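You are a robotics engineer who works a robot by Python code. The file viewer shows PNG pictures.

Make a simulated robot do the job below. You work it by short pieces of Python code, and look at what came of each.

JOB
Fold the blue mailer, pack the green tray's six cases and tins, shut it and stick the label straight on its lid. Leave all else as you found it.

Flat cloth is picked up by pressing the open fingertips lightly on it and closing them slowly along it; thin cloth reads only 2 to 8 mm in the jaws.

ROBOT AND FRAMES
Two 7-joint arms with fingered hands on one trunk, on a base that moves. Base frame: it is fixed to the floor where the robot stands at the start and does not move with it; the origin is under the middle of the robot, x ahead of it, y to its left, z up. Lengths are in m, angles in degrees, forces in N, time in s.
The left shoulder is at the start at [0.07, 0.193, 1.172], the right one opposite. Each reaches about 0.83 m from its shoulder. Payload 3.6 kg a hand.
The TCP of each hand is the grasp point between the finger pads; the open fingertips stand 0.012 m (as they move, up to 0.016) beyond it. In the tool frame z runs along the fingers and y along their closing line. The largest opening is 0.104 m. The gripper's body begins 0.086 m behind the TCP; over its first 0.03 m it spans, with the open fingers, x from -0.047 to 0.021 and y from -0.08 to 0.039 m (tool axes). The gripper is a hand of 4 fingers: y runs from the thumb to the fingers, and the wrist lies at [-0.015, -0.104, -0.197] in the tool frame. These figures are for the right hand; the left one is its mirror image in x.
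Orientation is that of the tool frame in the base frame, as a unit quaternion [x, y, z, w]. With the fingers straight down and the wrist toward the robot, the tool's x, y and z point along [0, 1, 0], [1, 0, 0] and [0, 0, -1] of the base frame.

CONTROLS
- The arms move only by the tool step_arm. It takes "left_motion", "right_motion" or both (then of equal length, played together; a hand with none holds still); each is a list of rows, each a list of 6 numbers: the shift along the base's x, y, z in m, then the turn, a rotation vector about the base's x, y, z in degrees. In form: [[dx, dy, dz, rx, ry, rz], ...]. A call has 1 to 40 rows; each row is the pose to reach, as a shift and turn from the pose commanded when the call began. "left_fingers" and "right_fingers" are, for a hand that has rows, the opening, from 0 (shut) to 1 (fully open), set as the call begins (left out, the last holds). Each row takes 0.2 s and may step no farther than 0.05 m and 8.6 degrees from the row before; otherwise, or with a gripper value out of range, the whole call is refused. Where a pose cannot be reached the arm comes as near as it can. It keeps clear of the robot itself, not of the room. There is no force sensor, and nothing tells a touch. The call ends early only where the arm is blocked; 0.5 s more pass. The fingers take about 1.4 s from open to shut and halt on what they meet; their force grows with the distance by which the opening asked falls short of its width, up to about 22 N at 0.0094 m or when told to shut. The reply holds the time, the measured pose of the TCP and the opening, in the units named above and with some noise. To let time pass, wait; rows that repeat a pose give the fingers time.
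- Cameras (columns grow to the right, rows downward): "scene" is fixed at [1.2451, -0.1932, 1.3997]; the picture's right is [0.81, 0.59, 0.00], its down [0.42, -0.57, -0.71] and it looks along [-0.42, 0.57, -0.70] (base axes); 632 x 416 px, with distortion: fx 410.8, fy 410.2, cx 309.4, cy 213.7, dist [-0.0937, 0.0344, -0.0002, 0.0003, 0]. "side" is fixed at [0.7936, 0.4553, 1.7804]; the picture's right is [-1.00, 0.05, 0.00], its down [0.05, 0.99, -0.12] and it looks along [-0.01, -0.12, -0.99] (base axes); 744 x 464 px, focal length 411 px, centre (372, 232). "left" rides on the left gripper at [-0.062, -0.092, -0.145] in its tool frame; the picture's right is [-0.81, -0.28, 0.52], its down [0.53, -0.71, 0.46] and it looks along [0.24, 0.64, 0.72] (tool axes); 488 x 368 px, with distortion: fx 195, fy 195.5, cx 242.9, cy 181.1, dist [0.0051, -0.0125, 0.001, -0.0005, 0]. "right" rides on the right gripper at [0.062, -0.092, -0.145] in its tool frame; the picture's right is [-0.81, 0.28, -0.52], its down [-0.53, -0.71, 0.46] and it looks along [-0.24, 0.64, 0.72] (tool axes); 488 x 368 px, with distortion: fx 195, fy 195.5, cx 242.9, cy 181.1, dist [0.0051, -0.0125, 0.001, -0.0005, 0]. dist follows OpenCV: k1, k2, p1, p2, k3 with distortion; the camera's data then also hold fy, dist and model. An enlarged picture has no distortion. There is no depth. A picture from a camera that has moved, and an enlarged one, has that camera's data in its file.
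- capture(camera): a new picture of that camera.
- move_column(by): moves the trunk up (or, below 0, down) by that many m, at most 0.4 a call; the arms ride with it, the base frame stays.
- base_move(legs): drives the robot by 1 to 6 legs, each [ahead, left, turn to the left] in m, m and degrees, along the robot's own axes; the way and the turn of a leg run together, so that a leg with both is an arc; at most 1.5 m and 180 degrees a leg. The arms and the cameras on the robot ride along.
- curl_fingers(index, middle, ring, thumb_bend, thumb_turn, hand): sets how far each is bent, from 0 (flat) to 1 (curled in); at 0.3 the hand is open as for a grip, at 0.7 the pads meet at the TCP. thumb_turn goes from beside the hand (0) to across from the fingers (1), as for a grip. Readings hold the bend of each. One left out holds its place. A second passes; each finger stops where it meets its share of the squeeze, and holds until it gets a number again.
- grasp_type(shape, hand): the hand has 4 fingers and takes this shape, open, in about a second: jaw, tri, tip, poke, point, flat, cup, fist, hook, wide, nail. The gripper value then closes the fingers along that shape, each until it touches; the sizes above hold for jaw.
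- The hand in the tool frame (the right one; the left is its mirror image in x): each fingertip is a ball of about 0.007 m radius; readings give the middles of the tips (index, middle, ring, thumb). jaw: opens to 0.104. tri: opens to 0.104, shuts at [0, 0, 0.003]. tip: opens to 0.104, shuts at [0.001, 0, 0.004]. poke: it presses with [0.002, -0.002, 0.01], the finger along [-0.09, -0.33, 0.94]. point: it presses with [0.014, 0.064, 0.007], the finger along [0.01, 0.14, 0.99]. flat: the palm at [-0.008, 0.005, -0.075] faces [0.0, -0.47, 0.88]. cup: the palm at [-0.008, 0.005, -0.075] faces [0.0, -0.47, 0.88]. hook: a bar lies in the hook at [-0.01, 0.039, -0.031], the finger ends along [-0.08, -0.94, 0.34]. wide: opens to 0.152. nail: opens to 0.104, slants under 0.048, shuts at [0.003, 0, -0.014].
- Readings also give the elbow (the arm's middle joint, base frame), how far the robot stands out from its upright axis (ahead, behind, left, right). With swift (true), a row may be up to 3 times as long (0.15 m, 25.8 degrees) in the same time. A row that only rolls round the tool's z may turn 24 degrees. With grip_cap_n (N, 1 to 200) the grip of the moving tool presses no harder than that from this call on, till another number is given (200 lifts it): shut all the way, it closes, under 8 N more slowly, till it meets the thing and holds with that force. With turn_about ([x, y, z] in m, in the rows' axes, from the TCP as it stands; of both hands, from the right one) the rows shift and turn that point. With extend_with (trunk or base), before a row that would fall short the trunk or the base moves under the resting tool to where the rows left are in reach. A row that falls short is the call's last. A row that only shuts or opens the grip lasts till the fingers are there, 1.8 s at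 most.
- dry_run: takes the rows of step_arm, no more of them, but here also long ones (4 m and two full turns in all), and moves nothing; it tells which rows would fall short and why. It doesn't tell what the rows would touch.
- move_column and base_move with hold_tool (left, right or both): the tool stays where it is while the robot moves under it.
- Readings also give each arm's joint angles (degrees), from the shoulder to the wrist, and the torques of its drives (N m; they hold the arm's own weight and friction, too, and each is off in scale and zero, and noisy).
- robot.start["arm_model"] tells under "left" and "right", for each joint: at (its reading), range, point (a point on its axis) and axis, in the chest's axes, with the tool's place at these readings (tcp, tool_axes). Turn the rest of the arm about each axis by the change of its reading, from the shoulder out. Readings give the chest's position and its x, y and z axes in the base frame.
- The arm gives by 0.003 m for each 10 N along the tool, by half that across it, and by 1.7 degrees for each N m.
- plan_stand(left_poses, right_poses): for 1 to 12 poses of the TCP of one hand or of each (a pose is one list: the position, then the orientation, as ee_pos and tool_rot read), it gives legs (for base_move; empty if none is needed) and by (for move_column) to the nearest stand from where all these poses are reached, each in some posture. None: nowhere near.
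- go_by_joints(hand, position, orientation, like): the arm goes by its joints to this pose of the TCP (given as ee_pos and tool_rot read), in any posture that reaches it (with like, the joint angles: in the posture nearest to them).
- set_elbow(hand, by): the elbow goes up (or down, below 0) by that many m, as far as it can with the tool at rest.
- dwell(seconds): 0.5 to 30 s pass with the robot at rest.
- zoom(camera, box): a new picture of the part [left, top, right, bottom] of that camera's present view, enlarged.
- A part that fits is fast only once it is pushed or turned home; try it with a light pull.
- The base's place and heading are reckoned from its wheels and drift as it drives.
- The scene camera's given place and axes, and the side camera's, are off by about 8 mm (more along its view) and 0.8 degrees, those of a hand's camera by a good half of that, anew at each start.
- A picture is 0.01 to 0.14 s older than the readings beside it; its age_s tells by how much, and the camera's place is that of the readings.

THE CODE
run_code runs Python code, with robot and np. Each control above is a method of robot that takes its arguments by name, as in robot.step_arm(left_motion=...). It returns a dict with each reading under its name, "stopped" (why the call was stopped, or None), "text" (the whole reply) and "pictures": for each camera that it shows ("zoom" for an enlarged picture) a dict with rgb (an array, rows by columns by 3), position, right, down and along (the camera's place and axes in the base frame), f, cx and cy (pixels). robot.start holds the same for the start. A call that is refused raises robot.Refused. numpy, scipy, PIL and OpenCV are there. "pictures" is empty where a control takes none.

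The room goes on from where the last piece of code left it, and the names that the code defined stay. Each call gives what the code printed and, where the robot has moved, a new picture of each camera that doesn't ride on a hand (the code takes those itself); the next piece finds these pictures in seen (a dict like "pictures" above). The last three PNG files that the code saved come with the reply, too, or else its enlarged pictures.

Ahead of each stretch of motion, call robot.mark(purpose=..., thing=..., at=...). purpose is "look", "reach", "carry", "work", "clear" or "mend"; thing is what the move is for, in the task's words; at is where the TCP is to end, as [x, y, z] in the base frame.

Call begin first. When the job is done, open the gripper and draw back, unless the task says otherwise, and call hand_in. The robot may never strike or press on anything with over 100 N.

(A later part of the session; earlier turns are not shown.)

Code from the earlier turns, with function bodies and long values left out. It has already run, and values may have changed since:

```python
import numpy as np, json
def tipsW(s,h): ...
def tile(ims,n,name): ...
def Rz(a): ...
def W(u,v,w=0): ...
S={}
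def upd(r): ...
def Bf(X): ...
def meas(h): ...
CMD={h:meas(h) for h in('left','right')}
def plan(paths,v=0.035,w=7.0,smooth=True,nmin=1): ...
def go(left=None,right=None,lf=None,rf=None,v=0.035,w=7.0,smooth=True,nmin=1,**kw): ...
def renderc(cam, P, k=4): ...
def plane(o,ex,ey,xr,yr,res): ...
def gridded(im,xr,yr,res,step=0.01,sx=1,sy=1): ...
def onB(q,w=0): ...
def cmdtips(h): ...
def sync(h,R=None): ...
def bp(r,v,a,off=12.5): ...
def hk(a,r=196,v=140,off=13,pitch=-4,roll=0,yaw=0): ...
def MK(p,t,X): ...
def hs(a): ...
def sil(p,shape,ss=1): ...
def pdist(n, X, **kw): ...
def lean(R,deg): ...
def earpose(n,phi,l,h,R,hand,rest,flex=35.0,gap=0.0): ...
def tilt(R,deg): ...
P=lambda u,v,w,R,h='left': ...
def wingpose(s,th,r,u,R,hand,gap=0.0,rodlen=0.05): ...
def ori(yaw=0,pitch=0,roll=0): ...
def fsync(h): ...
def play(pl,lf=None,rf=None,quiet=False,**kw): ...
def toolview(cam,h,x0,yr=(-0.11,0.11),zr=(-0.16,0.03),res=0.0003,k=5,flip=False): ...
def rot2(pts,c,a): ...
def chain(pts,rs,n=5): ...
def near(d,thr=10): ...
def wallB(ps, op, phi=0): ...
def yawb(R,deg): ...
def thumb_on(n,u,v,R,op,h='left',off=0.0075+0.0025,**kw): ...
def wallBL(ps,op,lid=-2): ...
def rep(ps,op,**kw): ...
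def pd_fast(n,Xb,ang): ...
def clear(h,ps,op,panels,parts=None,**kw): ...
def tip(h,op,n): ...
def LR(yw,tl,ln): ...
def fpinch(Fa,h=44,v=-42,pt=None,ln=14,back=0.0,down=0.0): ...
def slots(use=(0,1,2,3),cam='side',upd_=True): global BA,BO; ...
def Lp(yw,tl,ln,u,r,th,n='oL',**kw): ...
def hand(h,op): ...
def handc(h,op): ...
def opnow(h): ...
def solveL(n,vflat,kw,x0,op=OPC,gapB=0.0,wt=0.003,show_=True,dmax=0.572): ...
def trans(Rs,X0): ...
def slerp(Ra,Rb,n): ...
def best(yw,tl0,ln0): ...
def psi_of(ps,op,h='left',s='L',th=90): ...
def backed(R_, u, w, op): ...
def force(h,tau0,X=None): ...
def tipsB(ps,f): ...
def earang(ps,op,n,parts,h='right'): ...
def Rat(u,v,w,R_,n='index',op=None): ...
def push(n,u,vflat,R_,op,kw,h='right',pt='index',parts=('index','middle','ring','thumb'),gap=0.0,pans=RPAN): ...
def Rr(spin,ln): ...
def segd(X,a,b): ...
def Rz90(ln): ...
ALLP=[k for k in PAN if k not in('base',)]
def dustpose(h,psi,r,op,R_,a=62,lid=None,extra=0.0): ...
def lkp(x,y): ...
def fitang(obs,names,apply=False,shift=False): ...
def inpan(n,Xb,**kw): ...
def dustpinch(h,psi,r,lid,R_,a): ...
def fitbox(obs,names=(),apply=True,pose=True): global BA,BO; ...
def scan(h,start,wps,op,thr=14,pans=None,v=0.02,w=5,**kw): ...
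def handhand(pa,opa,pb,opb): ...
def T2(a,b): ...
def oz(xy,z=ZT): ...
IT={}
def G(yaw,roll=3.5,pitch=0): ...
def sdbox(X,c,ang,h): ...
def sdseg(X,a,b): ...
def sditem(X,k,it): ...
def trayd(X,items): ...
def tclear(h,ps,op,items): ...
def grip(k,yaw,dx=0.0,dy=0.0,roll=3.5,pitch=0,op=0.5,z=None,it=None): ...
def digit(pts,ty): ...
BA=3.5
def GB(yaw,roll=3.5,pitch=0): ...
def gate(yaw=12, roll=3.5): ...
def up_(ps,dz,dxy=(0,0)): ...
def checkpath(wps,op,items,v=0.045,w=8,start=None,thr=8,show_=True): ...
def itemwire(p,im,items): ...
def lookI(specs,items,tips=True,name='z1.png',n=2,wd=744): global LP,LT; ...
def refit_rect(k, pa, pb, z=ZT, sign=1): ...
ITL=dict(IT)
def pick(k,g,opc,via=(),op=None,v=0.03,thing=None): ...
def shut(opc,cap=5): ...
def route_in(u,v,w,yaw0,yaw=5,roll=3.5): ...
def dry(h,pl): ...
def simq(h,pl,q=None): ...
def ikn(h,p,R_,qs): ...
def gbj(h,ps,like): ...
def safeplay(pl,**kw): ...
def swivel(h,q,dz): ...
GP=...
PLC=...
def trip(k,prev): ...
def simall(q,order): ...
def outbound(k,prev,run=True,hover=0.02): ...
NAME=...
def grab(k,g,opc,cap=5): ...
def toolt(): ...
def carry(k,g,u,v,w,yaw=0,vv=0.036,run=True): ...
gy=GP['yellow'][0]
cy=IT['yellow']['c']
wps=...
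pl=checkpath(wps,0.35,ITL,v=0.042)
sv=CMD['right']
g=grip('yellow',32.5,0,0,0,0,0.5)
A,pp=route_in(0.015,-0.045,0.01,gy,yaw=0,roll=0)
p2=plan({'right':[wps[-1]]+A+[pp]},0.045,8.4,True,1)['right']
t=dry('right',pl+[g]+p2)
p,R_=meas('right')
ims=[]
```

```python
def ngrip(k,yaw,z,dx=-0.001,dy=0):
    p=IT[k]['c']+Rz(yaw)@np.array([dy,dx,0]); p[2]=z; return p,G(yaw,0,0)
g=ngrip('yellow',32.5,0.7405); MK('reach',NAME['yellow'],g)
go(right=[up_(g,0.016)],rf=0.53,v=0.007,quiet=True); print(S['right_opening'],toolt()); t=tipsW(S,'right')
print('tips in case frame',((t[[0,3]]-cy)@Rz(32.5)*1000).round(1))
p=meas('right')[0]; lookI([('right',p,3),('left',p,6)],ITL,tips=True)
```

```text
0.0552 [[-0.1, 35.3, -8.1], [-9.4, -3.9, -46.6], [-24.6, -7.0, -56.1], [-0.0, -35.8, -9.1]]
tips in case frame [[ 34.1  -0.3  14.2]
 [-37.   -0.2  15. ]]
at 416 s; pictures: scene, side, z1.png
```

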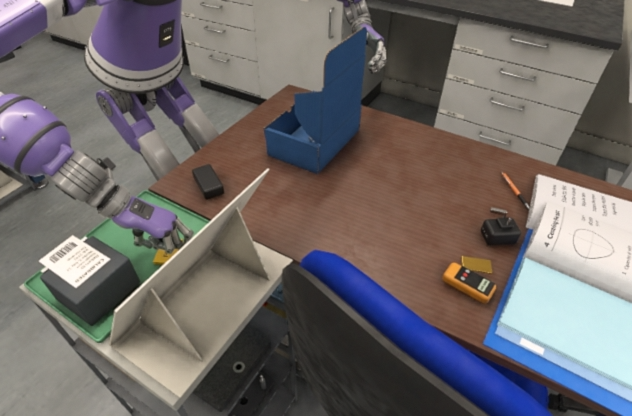

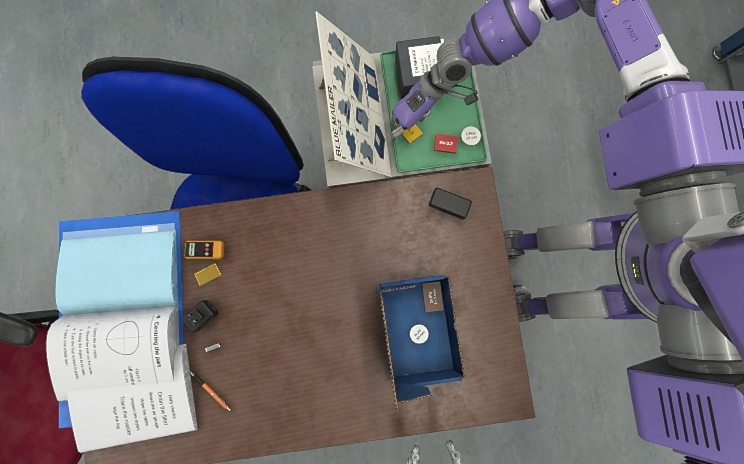

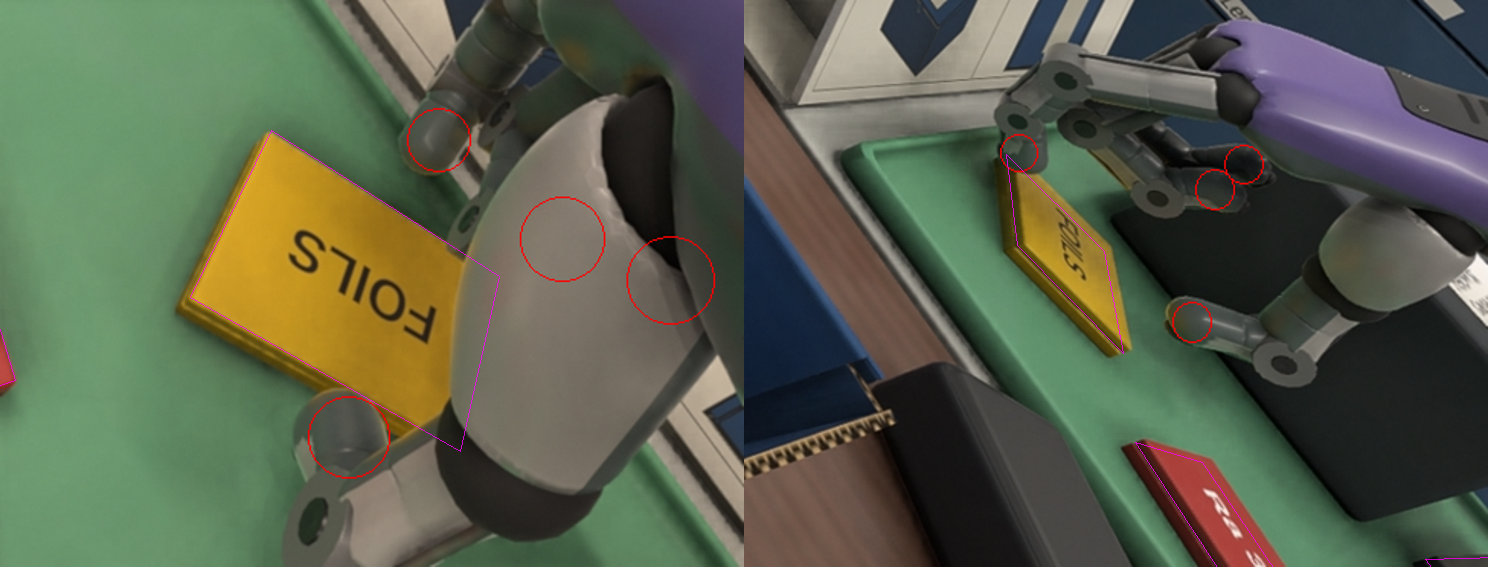

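```python
tau_=list(S['right_joint torques'])
play({'right':[up_(g,0.008),up_(g,0.002),g]},quiet=True)
print('down err',((meas('right')[0]-g[0])*1000).round(1),tipsW(S,'right')[[0,3],2].round(4),force('right',tau_))
shut(0.0,5)
print('err',((meas('right')[0]-g[0])*1000).round(1))
p=meas('right')[0]; lookI([('right',p,3),('left',p,6)],ITL,tips=True)
```

```text
down err [-1.5  1.   4.5] [0.7533 0.7549] [ 2.4  0.6 -7.6]
opening 0.0422 tips z [0.7559 0.7879 0.7976 0.7561] tool [[1.7, 28.2, -14.7], [-9.4, -3.9, -46.6], [-24.6, -7.0, -56.1], [0.5, -29.0, -15.0]]
err [-1.2  0.5  0.7]
at 417 s; pictures: scene, side, z1.png
```

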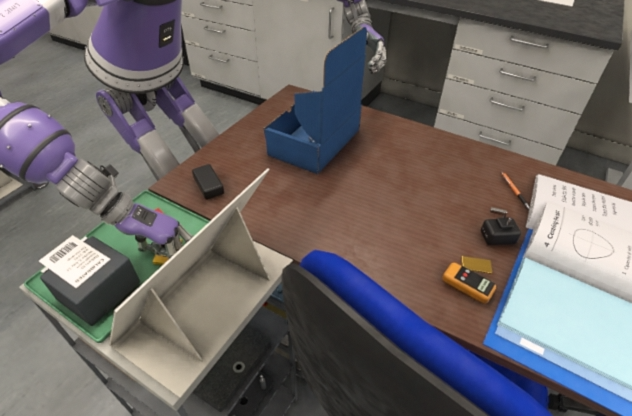

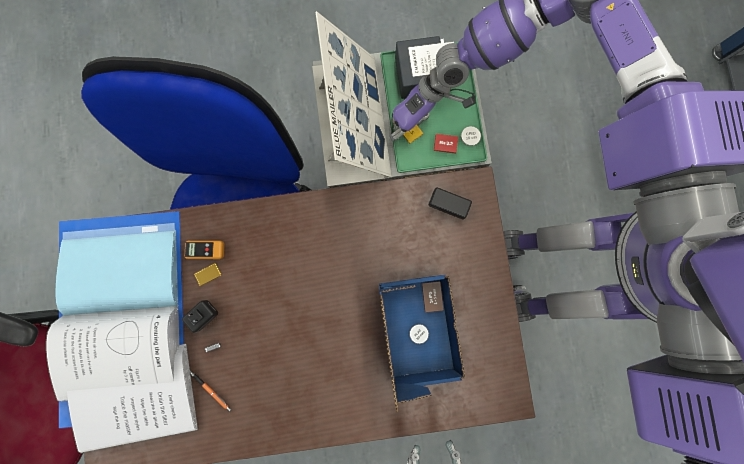

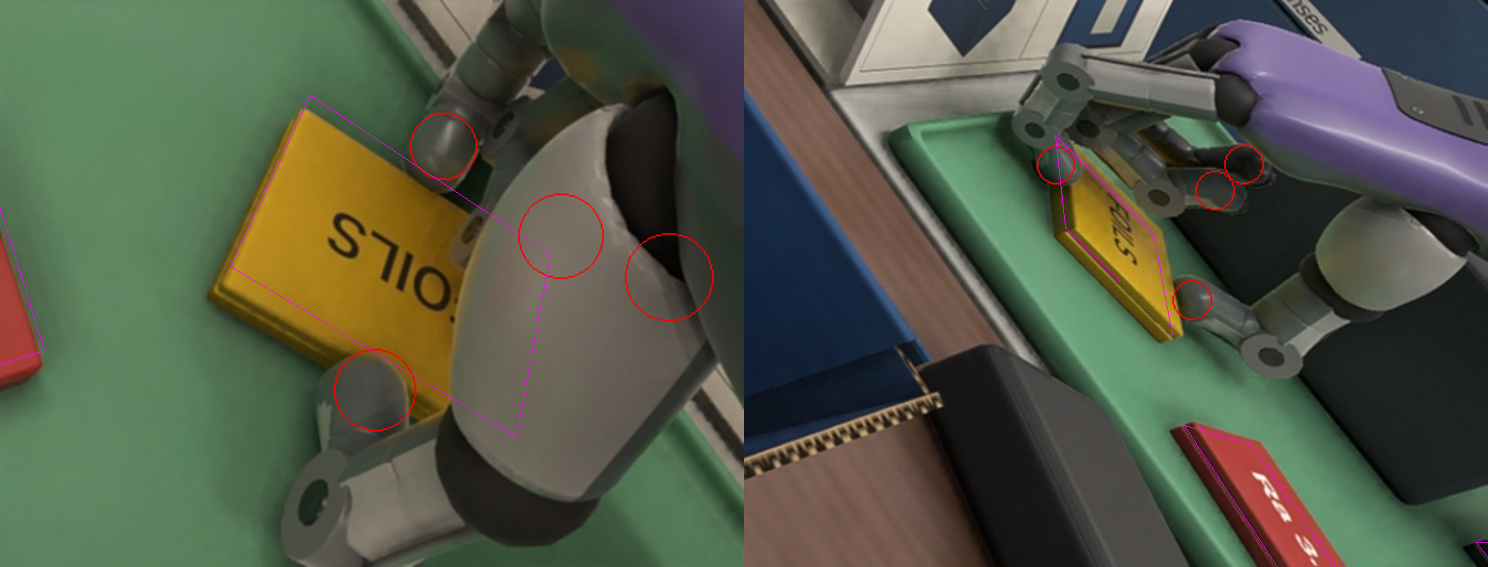

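```python
g2=up_(g,-0.0065)
play({'right':[up_(g,-0.003),g2]},quiet=True)
print('err',((meas('right')[0]-g2[0])*1000).round(1),tipsW(S,'right')[[0,3],2].round(4),force('right',tau_),S['right_opening'],toolt())
MK('carry',NAME['yellow'],W(0.015,-0.045,0))
play({'right':[up_(g2,0.008),up_(g2,0.016),up_(g2,0.024),up_(g2,0.032)]},quiet=True); print(S['right_opening'],toolt())
def sideview(cam='left',xr=(-0.045,0.045),yr=(-0.035,0.012),x0=0.001,gain=1.3):
    p,R_=meas('right'); res=0.00008; Pw=plane(p+R_[:,0]*x0,R_[:,1],R_[:,2],xr,yr,res)
    return gridded(np.uint8(np.clip(renderc(cam,Pw,6).astype(float)*gain,0,255)),xr,yr,res,0.005)
sideview().save('z2.png')
p=meas('right')[0]; lookI([('right',p,3),('scene',p,6)],{},tips=False)
```

```text
err [-0.3 -0.   3.7] [0.7541 0.7524] [ 1.1  1.3 -8.1] 0.0408 [[1.1, 27.3, -16.2], [-9.4, -2.7, -52.8], [-24.8, -7.1, -60.3], [1.4, -28.2, -15.0]]
0.041 [[0.9, 27.1, -14.9], [-8.8, -3.2, -56.5], [-25.5, -5.1, -63.1], [1.4, -28.2, -15.0]]
at 419 s; pictures: scene, side, z2.png, z1.png
```

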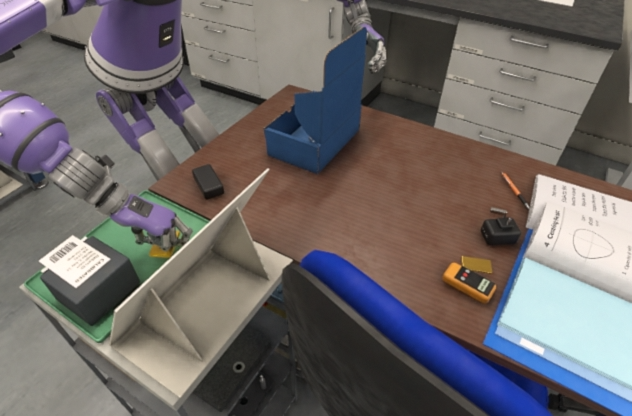

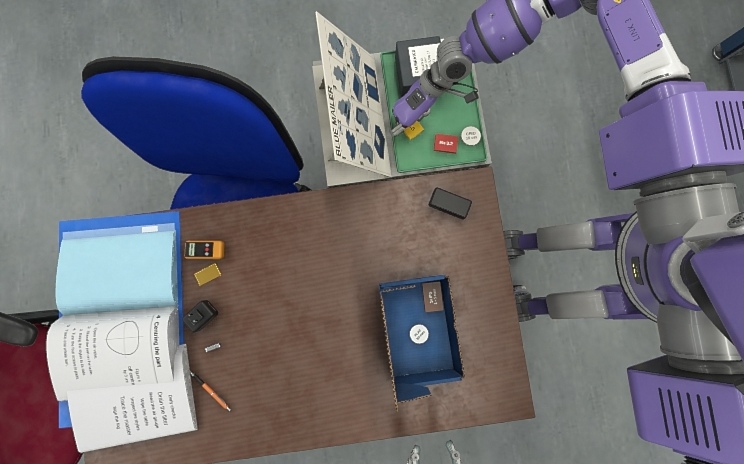

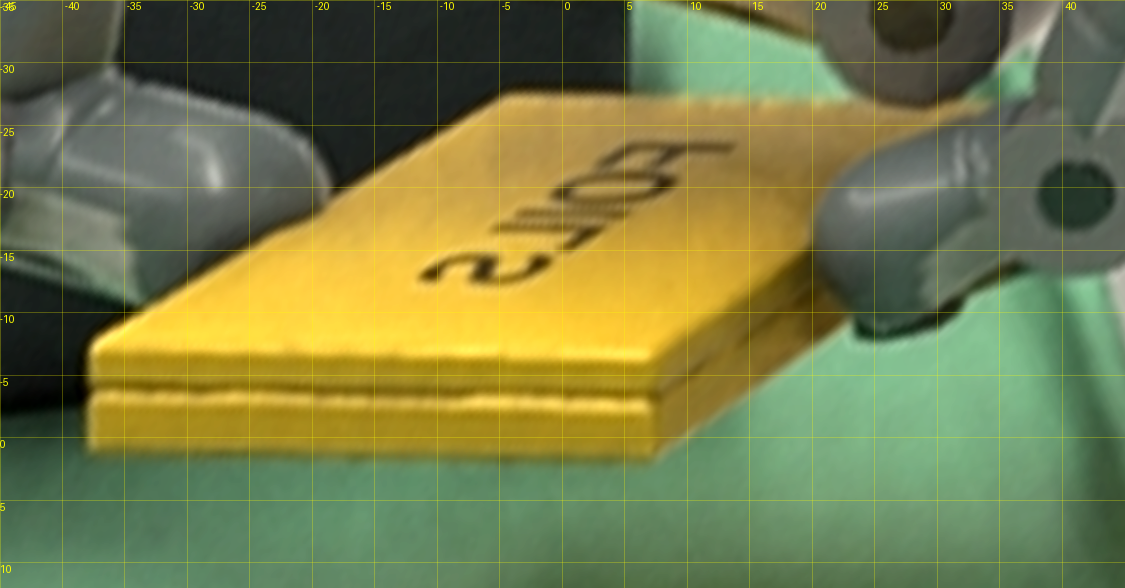

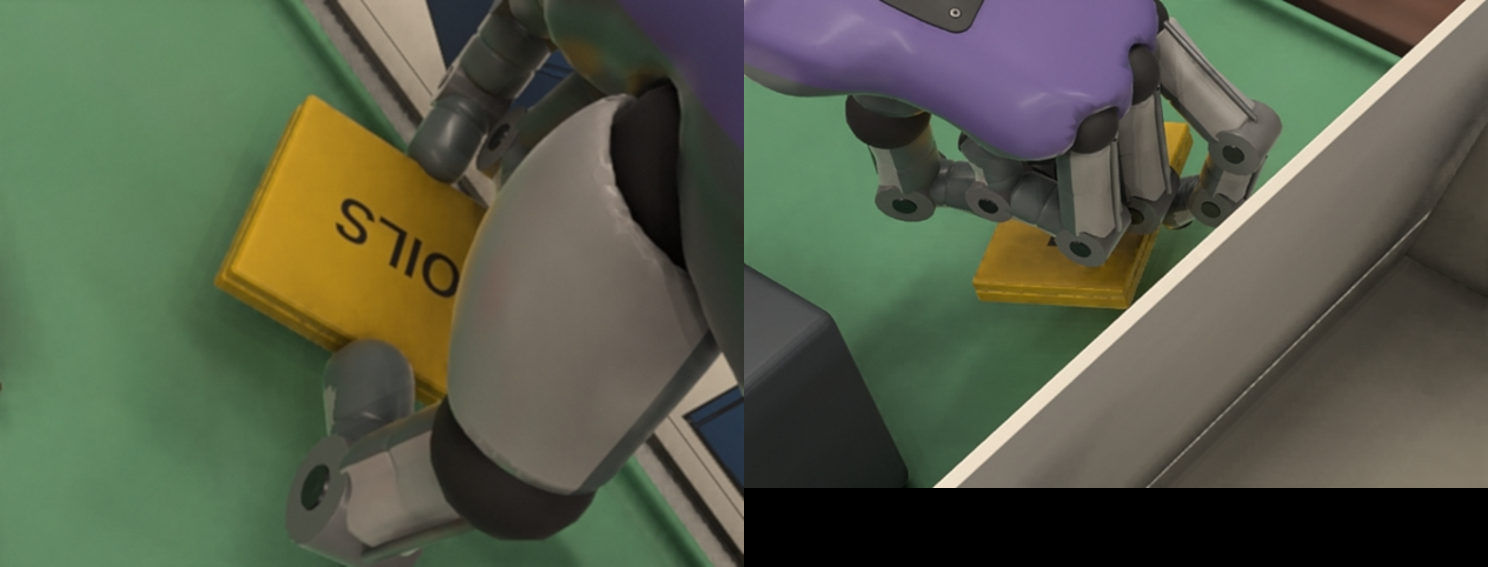

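```python
_hand_jaw=hand
def hand(h,op):
    if not(isinstance(op,tuple) and op and op[0]=='nail'): return _hand_jaw(h,op)
    y=op[1]; e=(y-0.028); parts=_hand_jaw('right',0.4); zt=np.interp(y,[0.029,0.0355,0.0383,0.056],[-0.015,-0.0085,-0.003,0.004])
    parts['index']=chain(np.array([[0.010,0.030,-0.076],[0.005,0.051+e*0.2,-0.040],[0.002,0.042+e*0.6,-0.019+(zt+0.015)*0.3],[0.001,y,zt]]),[0.0095,0.008,0.007,0.0075])
    parts['thumb']=chain(np.array([[0,-0.028,-0.092],[0,-0.042,-0.055],[0,-0.052-e*0.4,-0.022+(zt+0.015)*0.3],[0,-y,zt]]),[0.016,0.012,0.0085,0.0075])
    parts['middle']=chain(np.array([[-0.010,0.030,-0.076],[-0.010,0.030,-0.032],[-0.009,0.003,-0.035]]),[0.0095,0.008,0.0075])
    parts['ring']=chain(np.array([[-0.029,0.030,-0.080],[-0.028,0.028,-0.036],[-0.026,0.002,-0.040]]),[0.0095,0.008,0.0075])
    if h=='left': parts={k:(p*np.array([-1,1,1]),r) for k,(p,r) in parts.items()}
    return parts
ITL.pop('yellow',None)
NH=('nail',0.029); NO=('nail',0.036)
def ncarry(k,gy,u,v,w,yaw=0,vv=0.034,run=True,NH=NH):
    p0=CMD['right'][0]; pp=(W(u,v,w),GB(yaw,0,0))
    over=(np.array([p0[0]*0.6+0.655*0.4,p0[1]*0.6+0.27*0.4,0.80]),G(gy*0.9,0))
    gyy=12 if gy>-20 else 0
    A=[over,(np.array([0.650,0.27,0.826]),G(BA+max(gyy,gy*0.6) if gy>-20 else gy*0.45,0,-4)),(W(-0.070,-0.145,0.103),GB(gyy,0,-4)),(W(-0.066,-0.070,0.102),GB(gyy*0.6,0,-3))]
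    if v>-0.01: A+=[(W(-0.035,v-0.030,0.092),GB(yaw+2,0,-1)),(W(u-0.006,v-0.004,0.055),GB(yaw,0))]
    else: A+=[(W(-0.034,-0.046,0.092),GB(yaw,0,-1)),(W(u-0.007,v+0.002,0.052),GB(yaw,0))]
    pl=checkpath(A+[up_(pp,0.018)],NH,ITL,v=vv)+[up_(pp,0.007),pp]
    print('at place',near(clear('right',pp,NO,ALLP),12)); PLC[k]=(u,v,w,yaw); global LASTA; LASTA=A
    if run:
        MK('carry',NAME[k],pp); safeplay({'right':pl}); print(S['right_opening'],toolt())
    return pp
pp=ncarry('yellow',32.5,0.013,-0.048,-0.001,run=False)
Q,r=handc('right',NH)['thumb']; X=Bf(pp[0]+Q@pp[1].T)*1000; m=X[:,0]-r*1000<-26; print('thumb underside over the brown case',(X[m,2]-r[m]*1000).min())
```

```text
[0.721 0.537 0.759] {'index/B': 6.9}
18 rows, least wrist distance 0.266
at place {'index/B': 4.3}
thumb underside over the brown case 7.699999999999968
at 419 s; pictures: none, as the robot has not moved
```

```python
pp=ncarry('yellow',32.5,0.012,-0.048,-0.0015)
lookI([('right',pp[0],2),('left',pp[0],3)],{},tips=False)
```

```text
[0.72  0.537 0.758] {'index/B': 7.9}
18 rows, least wrist distance 0.266
at place {'index/B': 5.2}
right tcp [ 12.  -48.4   0.5] err [-0.  -0.4  2. ] 0.8 deg open 0.041 tips [[39.1, -47.2, 15.3], [8.9, -56.5, 57.1], [7.1, -73.1, 63.9], [-16.2, -47.0, 15.5]] 
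   q [63.4, 14.3, -71.1, 99.5, 3.5, -84.8, 69.4] tau [8.74, -1.28, 5.33, 5.07, -0.52, 0.12, -0.07] elbow [-208. -328.  182.]
0.041 [[0.9, 27.1, -14.9], [-8.8, -3.2, -56.5], [-25.5, -5.1, -63.1], [1.4, -28.2, -15.0]]
at 424 s; pictures: scene, side, z1.png
```

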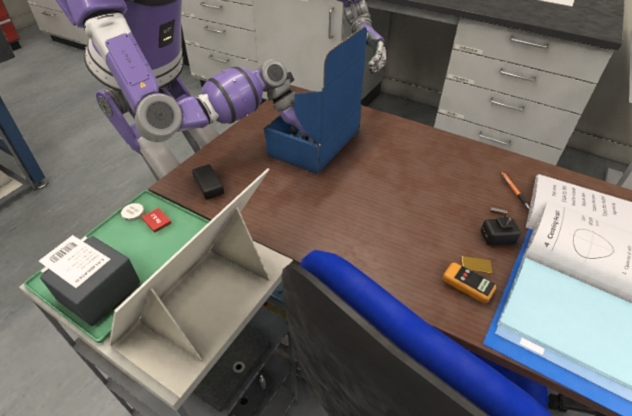

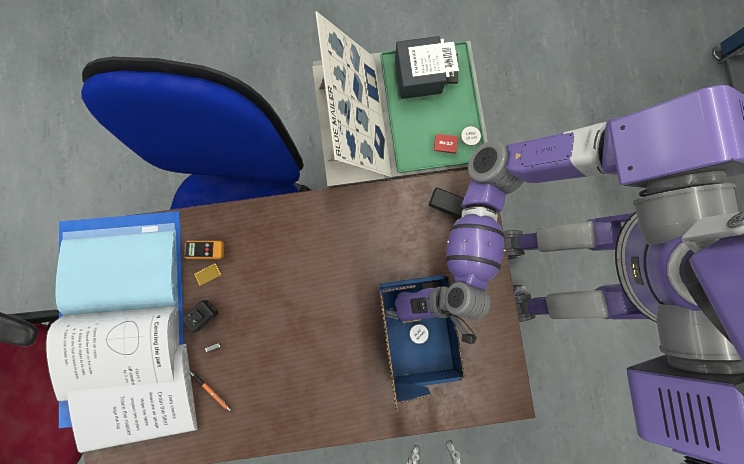

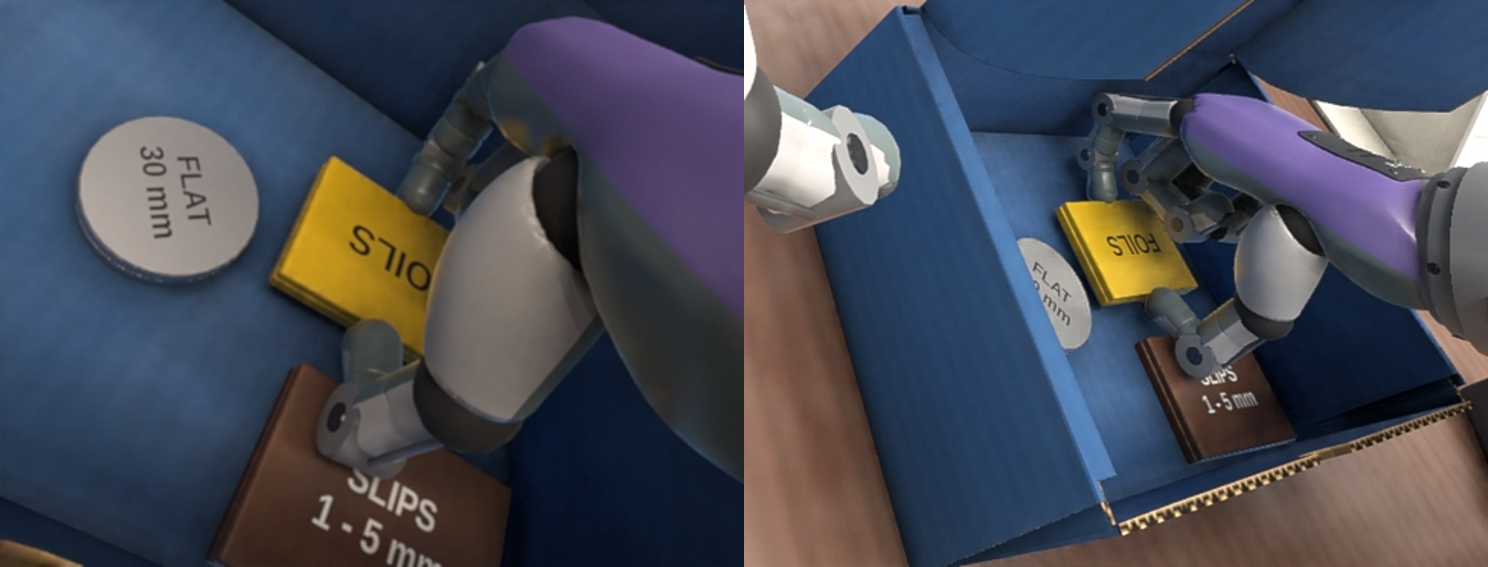

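```python
def nout(k,prev,gy,g,op,hover=0.018,nxt=None,run=True,first=None):
    o=[(a[0],a[1]) for a in LASTA[:0:-1]]
    o[-1]=(o[-1][0],G(BA+max(12,gy*0.6) if gy>-20 else gy*0.45,0,-4))
    over=(np.array([g[0][0]*0.6+0.655*0.4,g[0][1]*0.6+0.27*0.4,0.80]),G(gy*0.9,0))
    p1=checkpath(o+[over,up_(g,hover)],NO,ITL,v=0.042); sv=CMD['right']; CMD['right']=g
    p2=plan({'right':[over]+o[::-1][:3]+[nxt]},0.045,8.4,True,1)['right']; CMD['right']=sv
    allp=p1+[g]+p2
    if len(allp)>40: allp=p1[1::2]+[g]+p2[1::2]+[nxt]
    t=dry('right',allp); print(len(allp),t)
    if run and 'every row' in t:
        MK('clear',NAME[prev],o[0]); play({'right':[up_(sv,0.001),up_(sv,0.003),up_(sv,0.008)]},rf=first or 0.52,quiet=True)
        CM=CMD['right']; p1=plan({'right':o+[over,up_(g,hover)]},0.042,8,True,1)['right']
        MK('reach',NAME[k],g); play({'right':p1},rf=op)
        t=tipsW(S,'right'); print(S['right_opening'],toolt(),'tips in item frame',((t[[0,3]]-IT[k]['c'])@Rz(gy)*1000).round(1).tolist())
g=ngrip('red',79.1,0.7395)
nout('red','yellow',79.1,g,0.53,nxt=(W(0,0.07,0),GB(0,0)))
p=meas('right')[0]; lookI([('right',p,3),('side',W(0,-0.02,0),5)],ITL,tips=True)
```

```text
15 rows, least wrist distance 0.275
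31 every row is in reach
right tcp [-142.  -451.6   17.6] err [ 1.  -1.6  2. ] 0.8 deg open 0.0552 tips [[-131.8, -417.9, 26.5], [-134.7, -457.1, 64.7], [-120.6, -464.5, 73.6], [-151.8, -485.5, 25.7]] 
   q [47.4, 88.8, -60.8, 101.5, 130.3, -41.0, -97.1] tau [3.89, 12.19, 6.31, 2.33, 0.21, -0.16, 0.09] elbow [-376. -585.  404.]
0.0552 [[-0.7, 35.2, -8.8], [-9.2, -3.2, -47.0], [-24.9, -6.4, -55.7], [0.0, -35.3, -8.2]] tips in item frame [[33.9, -2.9, 15.7], [-36.6, -2.4, 14.9]]
at 428 s; pictures: scene, side, z1.png
```

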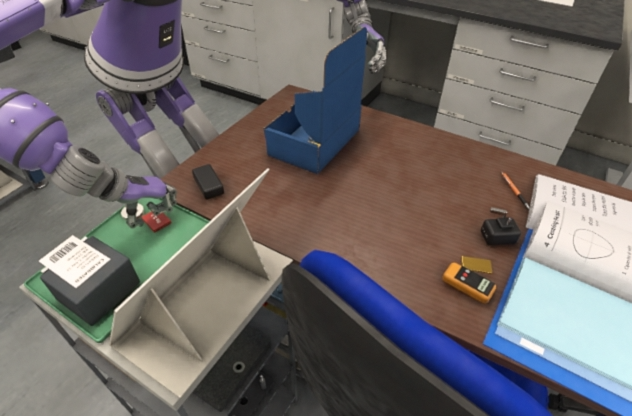

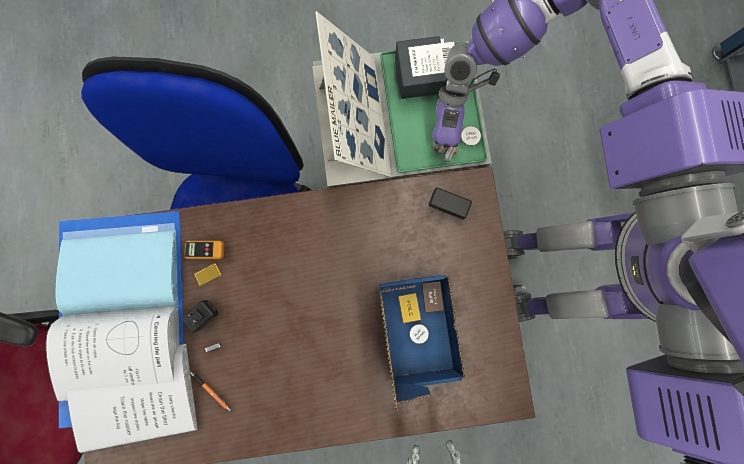

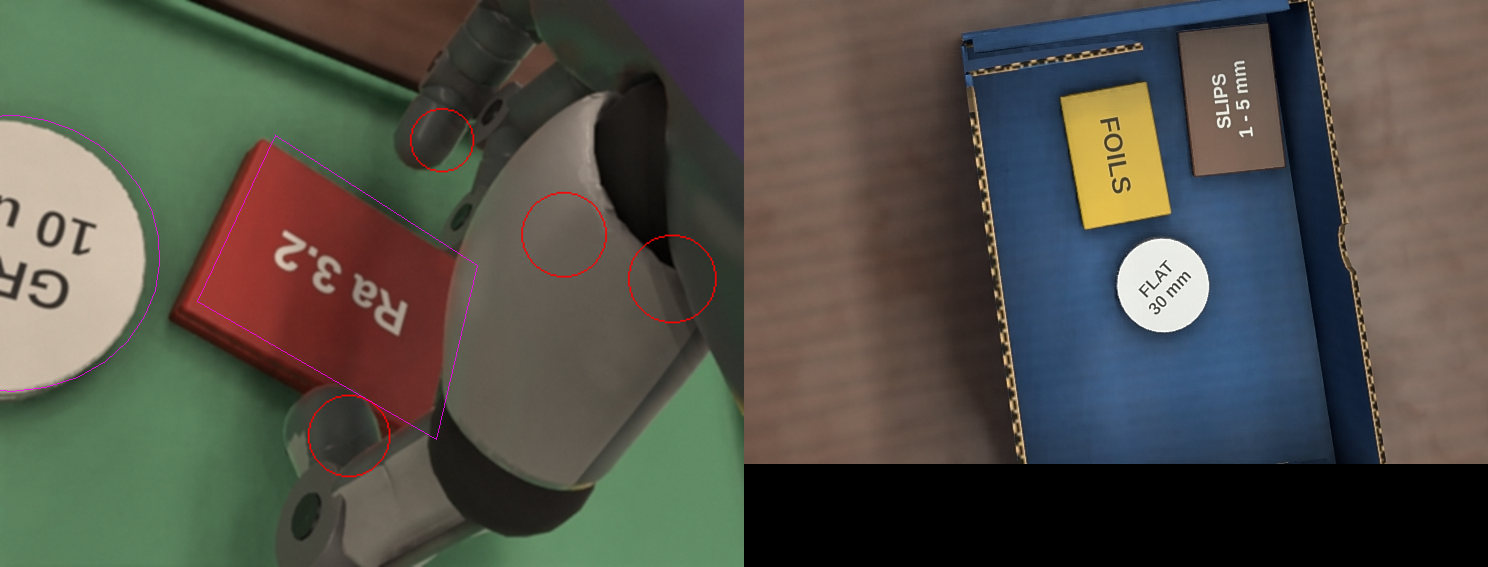

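```python
def ngrab(k,g,seat=0.0055,cap=5):
    MK('reach',NAME[k],g); tau_=list(S['right_joint torques'])
    play({'right':[up_(g,0.009),up_(g,0.003),g]},quiet=True); t=tipsW(S,'right')
    print('down err',((meas('right')[0]-g[0])*1000).round(1),'tips',((t[[0,3]]-IT[k]['c'])@g[1][:,[1,0,2]]*1000).round(1).tolist(),t[[0,3],2].round(4),force('right',tau_))
    if t[[0,3],2].max()>0.7575: print('tips too high'); return
    shut(0.0,cap); g2=up_(g,-seat)
    play({'right':[up_(g,-seat*0.55),g2]},quiet=True)
    print('seat err',((meas('right')[0]-g2[0])*1000).round(1),tipsW(S,'right')[[0,3],2].round(4),force('right',tau_),S['right_opening'])
    MK('carry',NAME[k],W(0,0,0))
    play({'right':[up_(g2,0.008),up_(g2,0.016),up_(g2,0.024),up_(g2,0.032)]},quiet=True); print(S['right_opening'],toolt())
g=ngrip('red',79.1,0.7395,dx=0.001,dy=0.001)
ngrab('red',g)
p=meas('right')[0]; lookI([('right',p,3),('scene',p,6),('side',W(-0.04,-0.06,0),6),('left',W(-0.05,-0.06,0),4)],{},tips=False)
```

```text
down err [0.  0.5 4.4] tips [[36.7, 0.7, 0.0], [-35.2, 1.6, -1.2]] [0.7527 0.7539] [  2.    1.4 -11.5]
opening 0.0417 tips z [0.7549 0.7875 0.7963 0.756 ] tool [[2.3, 26.5, -14.5], [-9.2, -3.2, -47.0], [-24.9, -6.4, -55.7], [1.7, -28.6, -15.6]]
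seat err [0.2 0.5 3.6] [0.7514 0.7517] [ 0.5  1.7 -9.1] 0.0406
0.0395 [[0.7, 27.2, -12.6], [-9.2, -3.2, -57.0], [-24.3, -5.7, -63.6], [0.8, -28.7, -14.2]]
at 432 s; pictures: scene, side, z1.png
```

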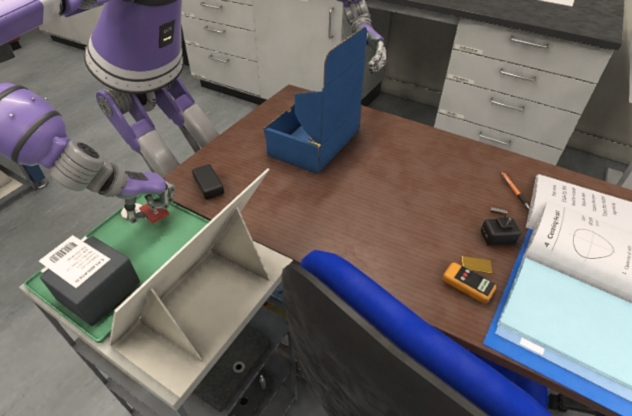

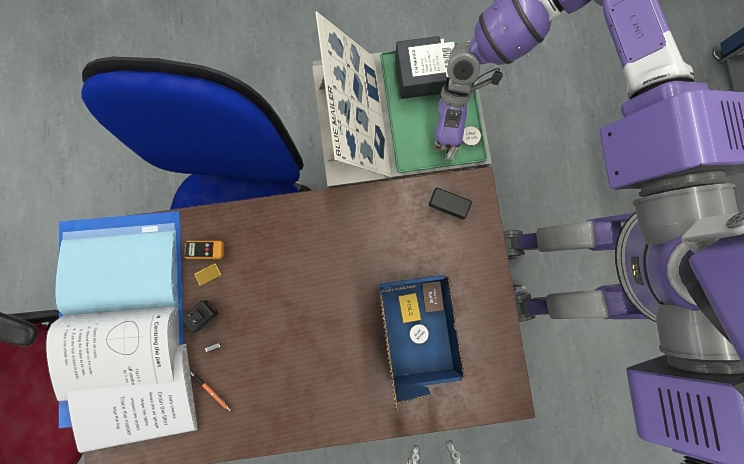

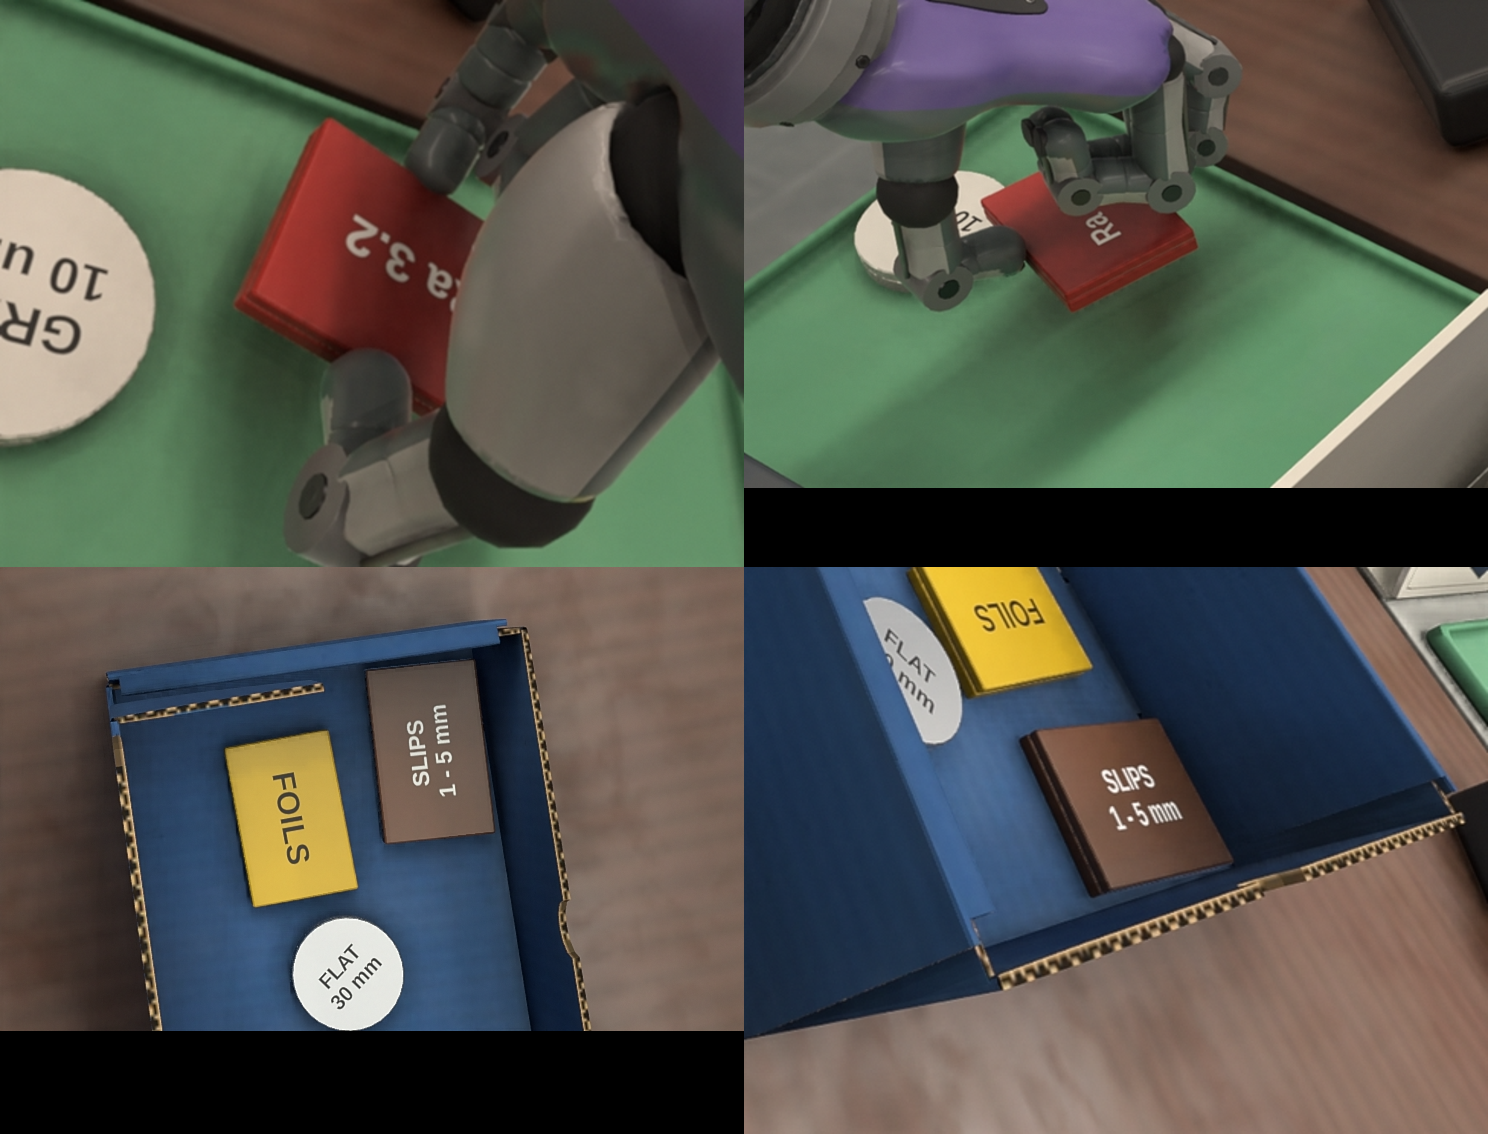

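```python
print('flat at',onB((348,974),10)); ITL.pop('red',None)
pp=ncarry('red',79.1,0.0,0.072,-0.0045)
lookI([('right',pp[0],2),('side',pp[0],5)],{},tips=False)
```

```text
flat at [-2.3 16.  10. ]
19 rows, least wrist distance 0.272
at place {}
right tcp [-3.2 73.  -3.5] err [-3.2  1.   1. ] 0.8 deg open 0.0396 tips [[24.1, 74.0, 9.1], [-6.3, 64.6, 53.6], [-8.7, 49.6, 60.4], [-31.8, 73.9, 10.7]] 
   q [75.1, -4.7, -87.5, 80.7, 10.2, -85.4, 84.8] tau [10.55, -4.4, 6.08, 5.46, -0.9, 0.15, 0.07] elbow [-163. -222.  220.]
0.0396 [[0.7, 27.2, -12.6], [-9.2, -3.2, -57.0], [-24.3, -5.7, -63.6], [0.8, -28.7, -14.2]]
at 436 s; pictures: scene, side, z1.png
```

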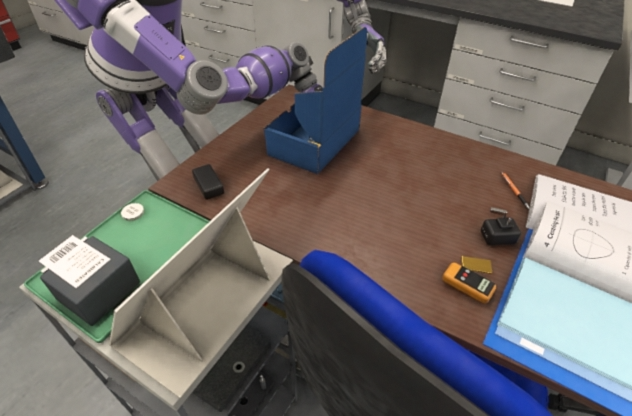

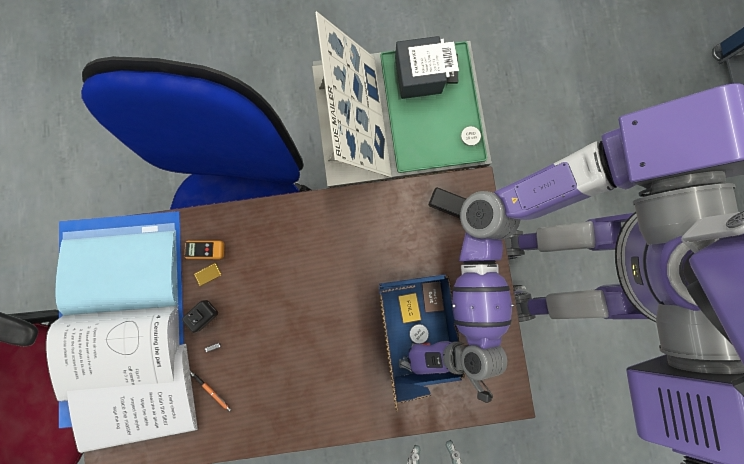

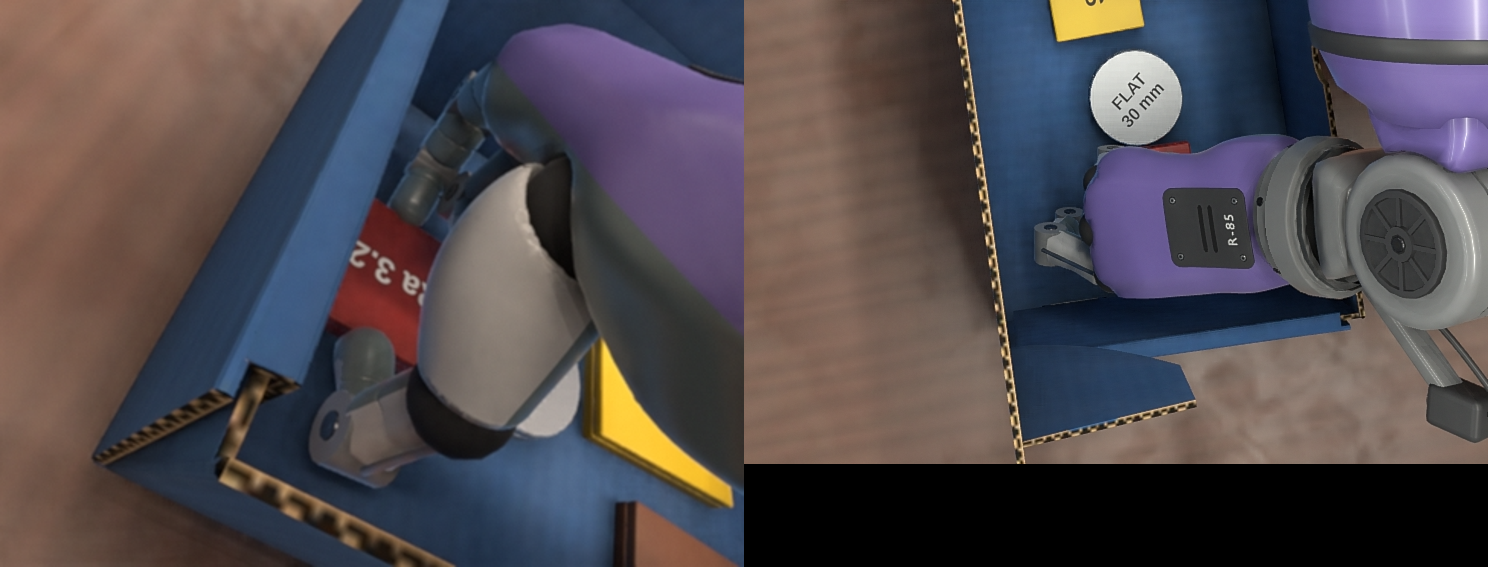

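```python
g=ngrip('grid',80,0.7400,dx=0.0005,dy=0.001)
nout('grid','red',80,g,0.545,nxt=(W(0,0.016,0.005),GB(5,0)))
p=meas('right')[0]; lookI([('right',p,3),('side',W(0,0.02,0),5)],ITL,tips=True)
```

```text
17 rows, least wrist distance 0.273
33 every row is in reach
right tcp [-211.2 -460.5   14.4] err [-0.2 -1.4 -1.7] 0.7 deg open 0.0562 tips [[-202.9, -427.3, 22.7], [-203.6, -466.4, 62.1], [-189.4, -473.7, 70.2], [-219.7, -496.1, 22.8]] 
   q [76.3, 97.2, -99.0, 107.5, 137.4, -36.6, -109.9] tau [1.35, 8.22, 5.8, 2.43, 0.1, -0.22, 0.03] elbow [-413. -585.  433.]
0.0562 [[0.6, 34.3, -8.2], [-9.4, -3.5, -47.6], [-25.2, -6.8, -55.5], [-1.2, -36.5, -8.5]] tips in item frame [[33.9, 1.0, 11.9], [-36.9, -0.7, 12.0]]
at 441 s; pictures: scene, side, z1.png
```

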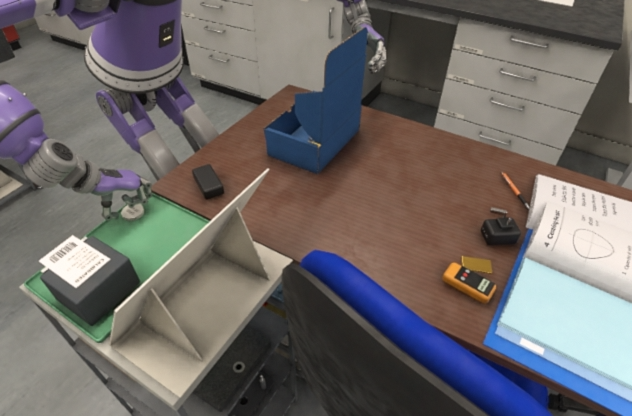

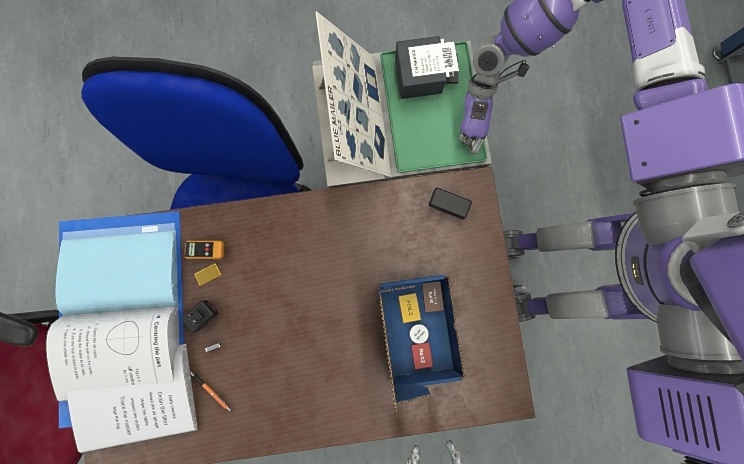

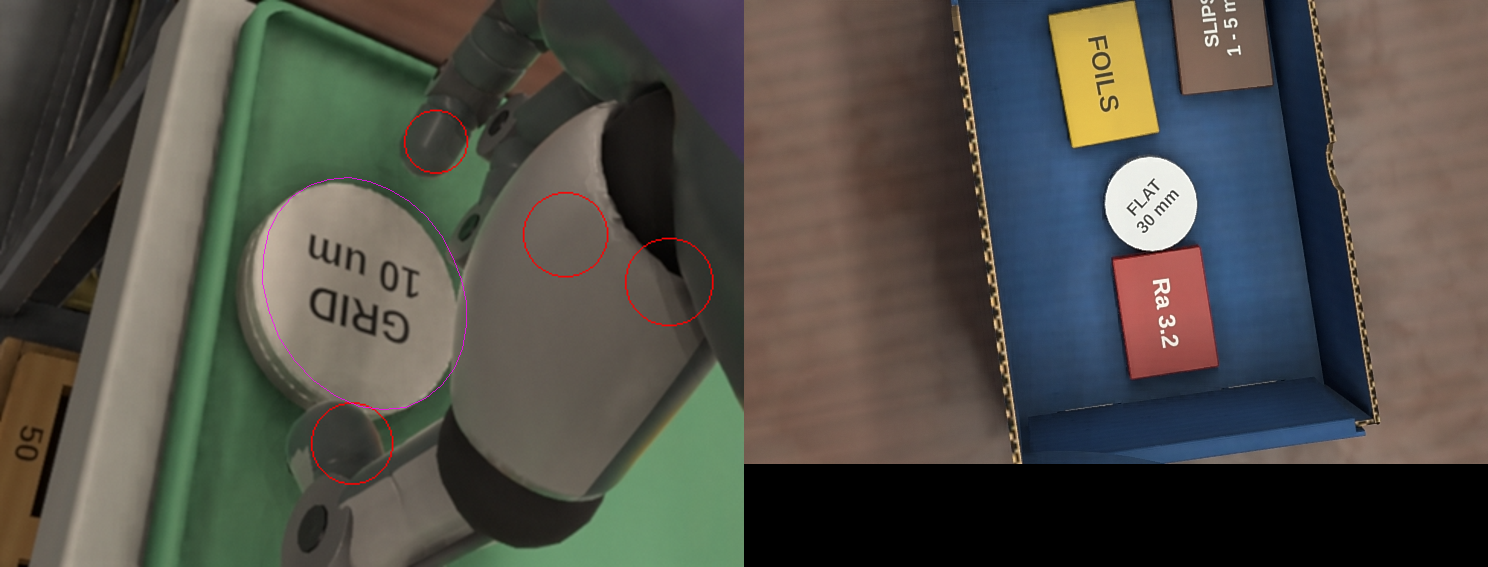

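```python
print('red',[onB(q,10) for q in ((1113,258),(1199,247),(1218,366),(1131,378))],'yellow',[onB(q,10) for q in ((1049,15),(1134,1),(1158,132),(1072,147))])
g=ngrip('grid',80,0.7405,dx=0.0,dy=0.0017)
ngrab('grid',g,seat=0.005)
p=meas('right')[0]; lookI([('right',p,3),('scene',p,6)],{},tips=False)
```

```text
red [array([20.1, 39.2, 10. ]), array([-22.3,  39.8,  10. ]), array([-22.6,  96.8,  10. ]), array([20. , 96.5, 10. ])] yellow [array([ 33.7, -81.2,  10. ]), array([ -8.9, -82.1,  10. ]), array([-10.9, -17.5,  10. ]), array([ 32. , -16.2,  10. ])]
down err [ 0.4 -2.7  4. ] tips [[35.2, -0.7, 0.2], [-37.6, -0.3, -0.7]] [0.7525 0.7534] [ -0.2  -1.  -13.1]
opening 0.049 tips z [0.7536 0.7875 0.7955 0.7535] tool [[1.6, 31.5, -13.7], [-9.4, -3.5, -47.6], [-25.2, -6.8, -55.5], [0.9, -30.0, -13.8]]
seat err [ 0.2 -0.3  3. ] [0.7527 0.7534] [-0.3 -0.7 -6. ] 0.0441
0.0442 [[0.7, 29.1, -14.1], [-8.9, -3.2, -56.7], [-24.1, -4.5, -64.1], [0.8, -29.7, -15.1]]
at 445 s; pictures: scene, side, z1.png
```

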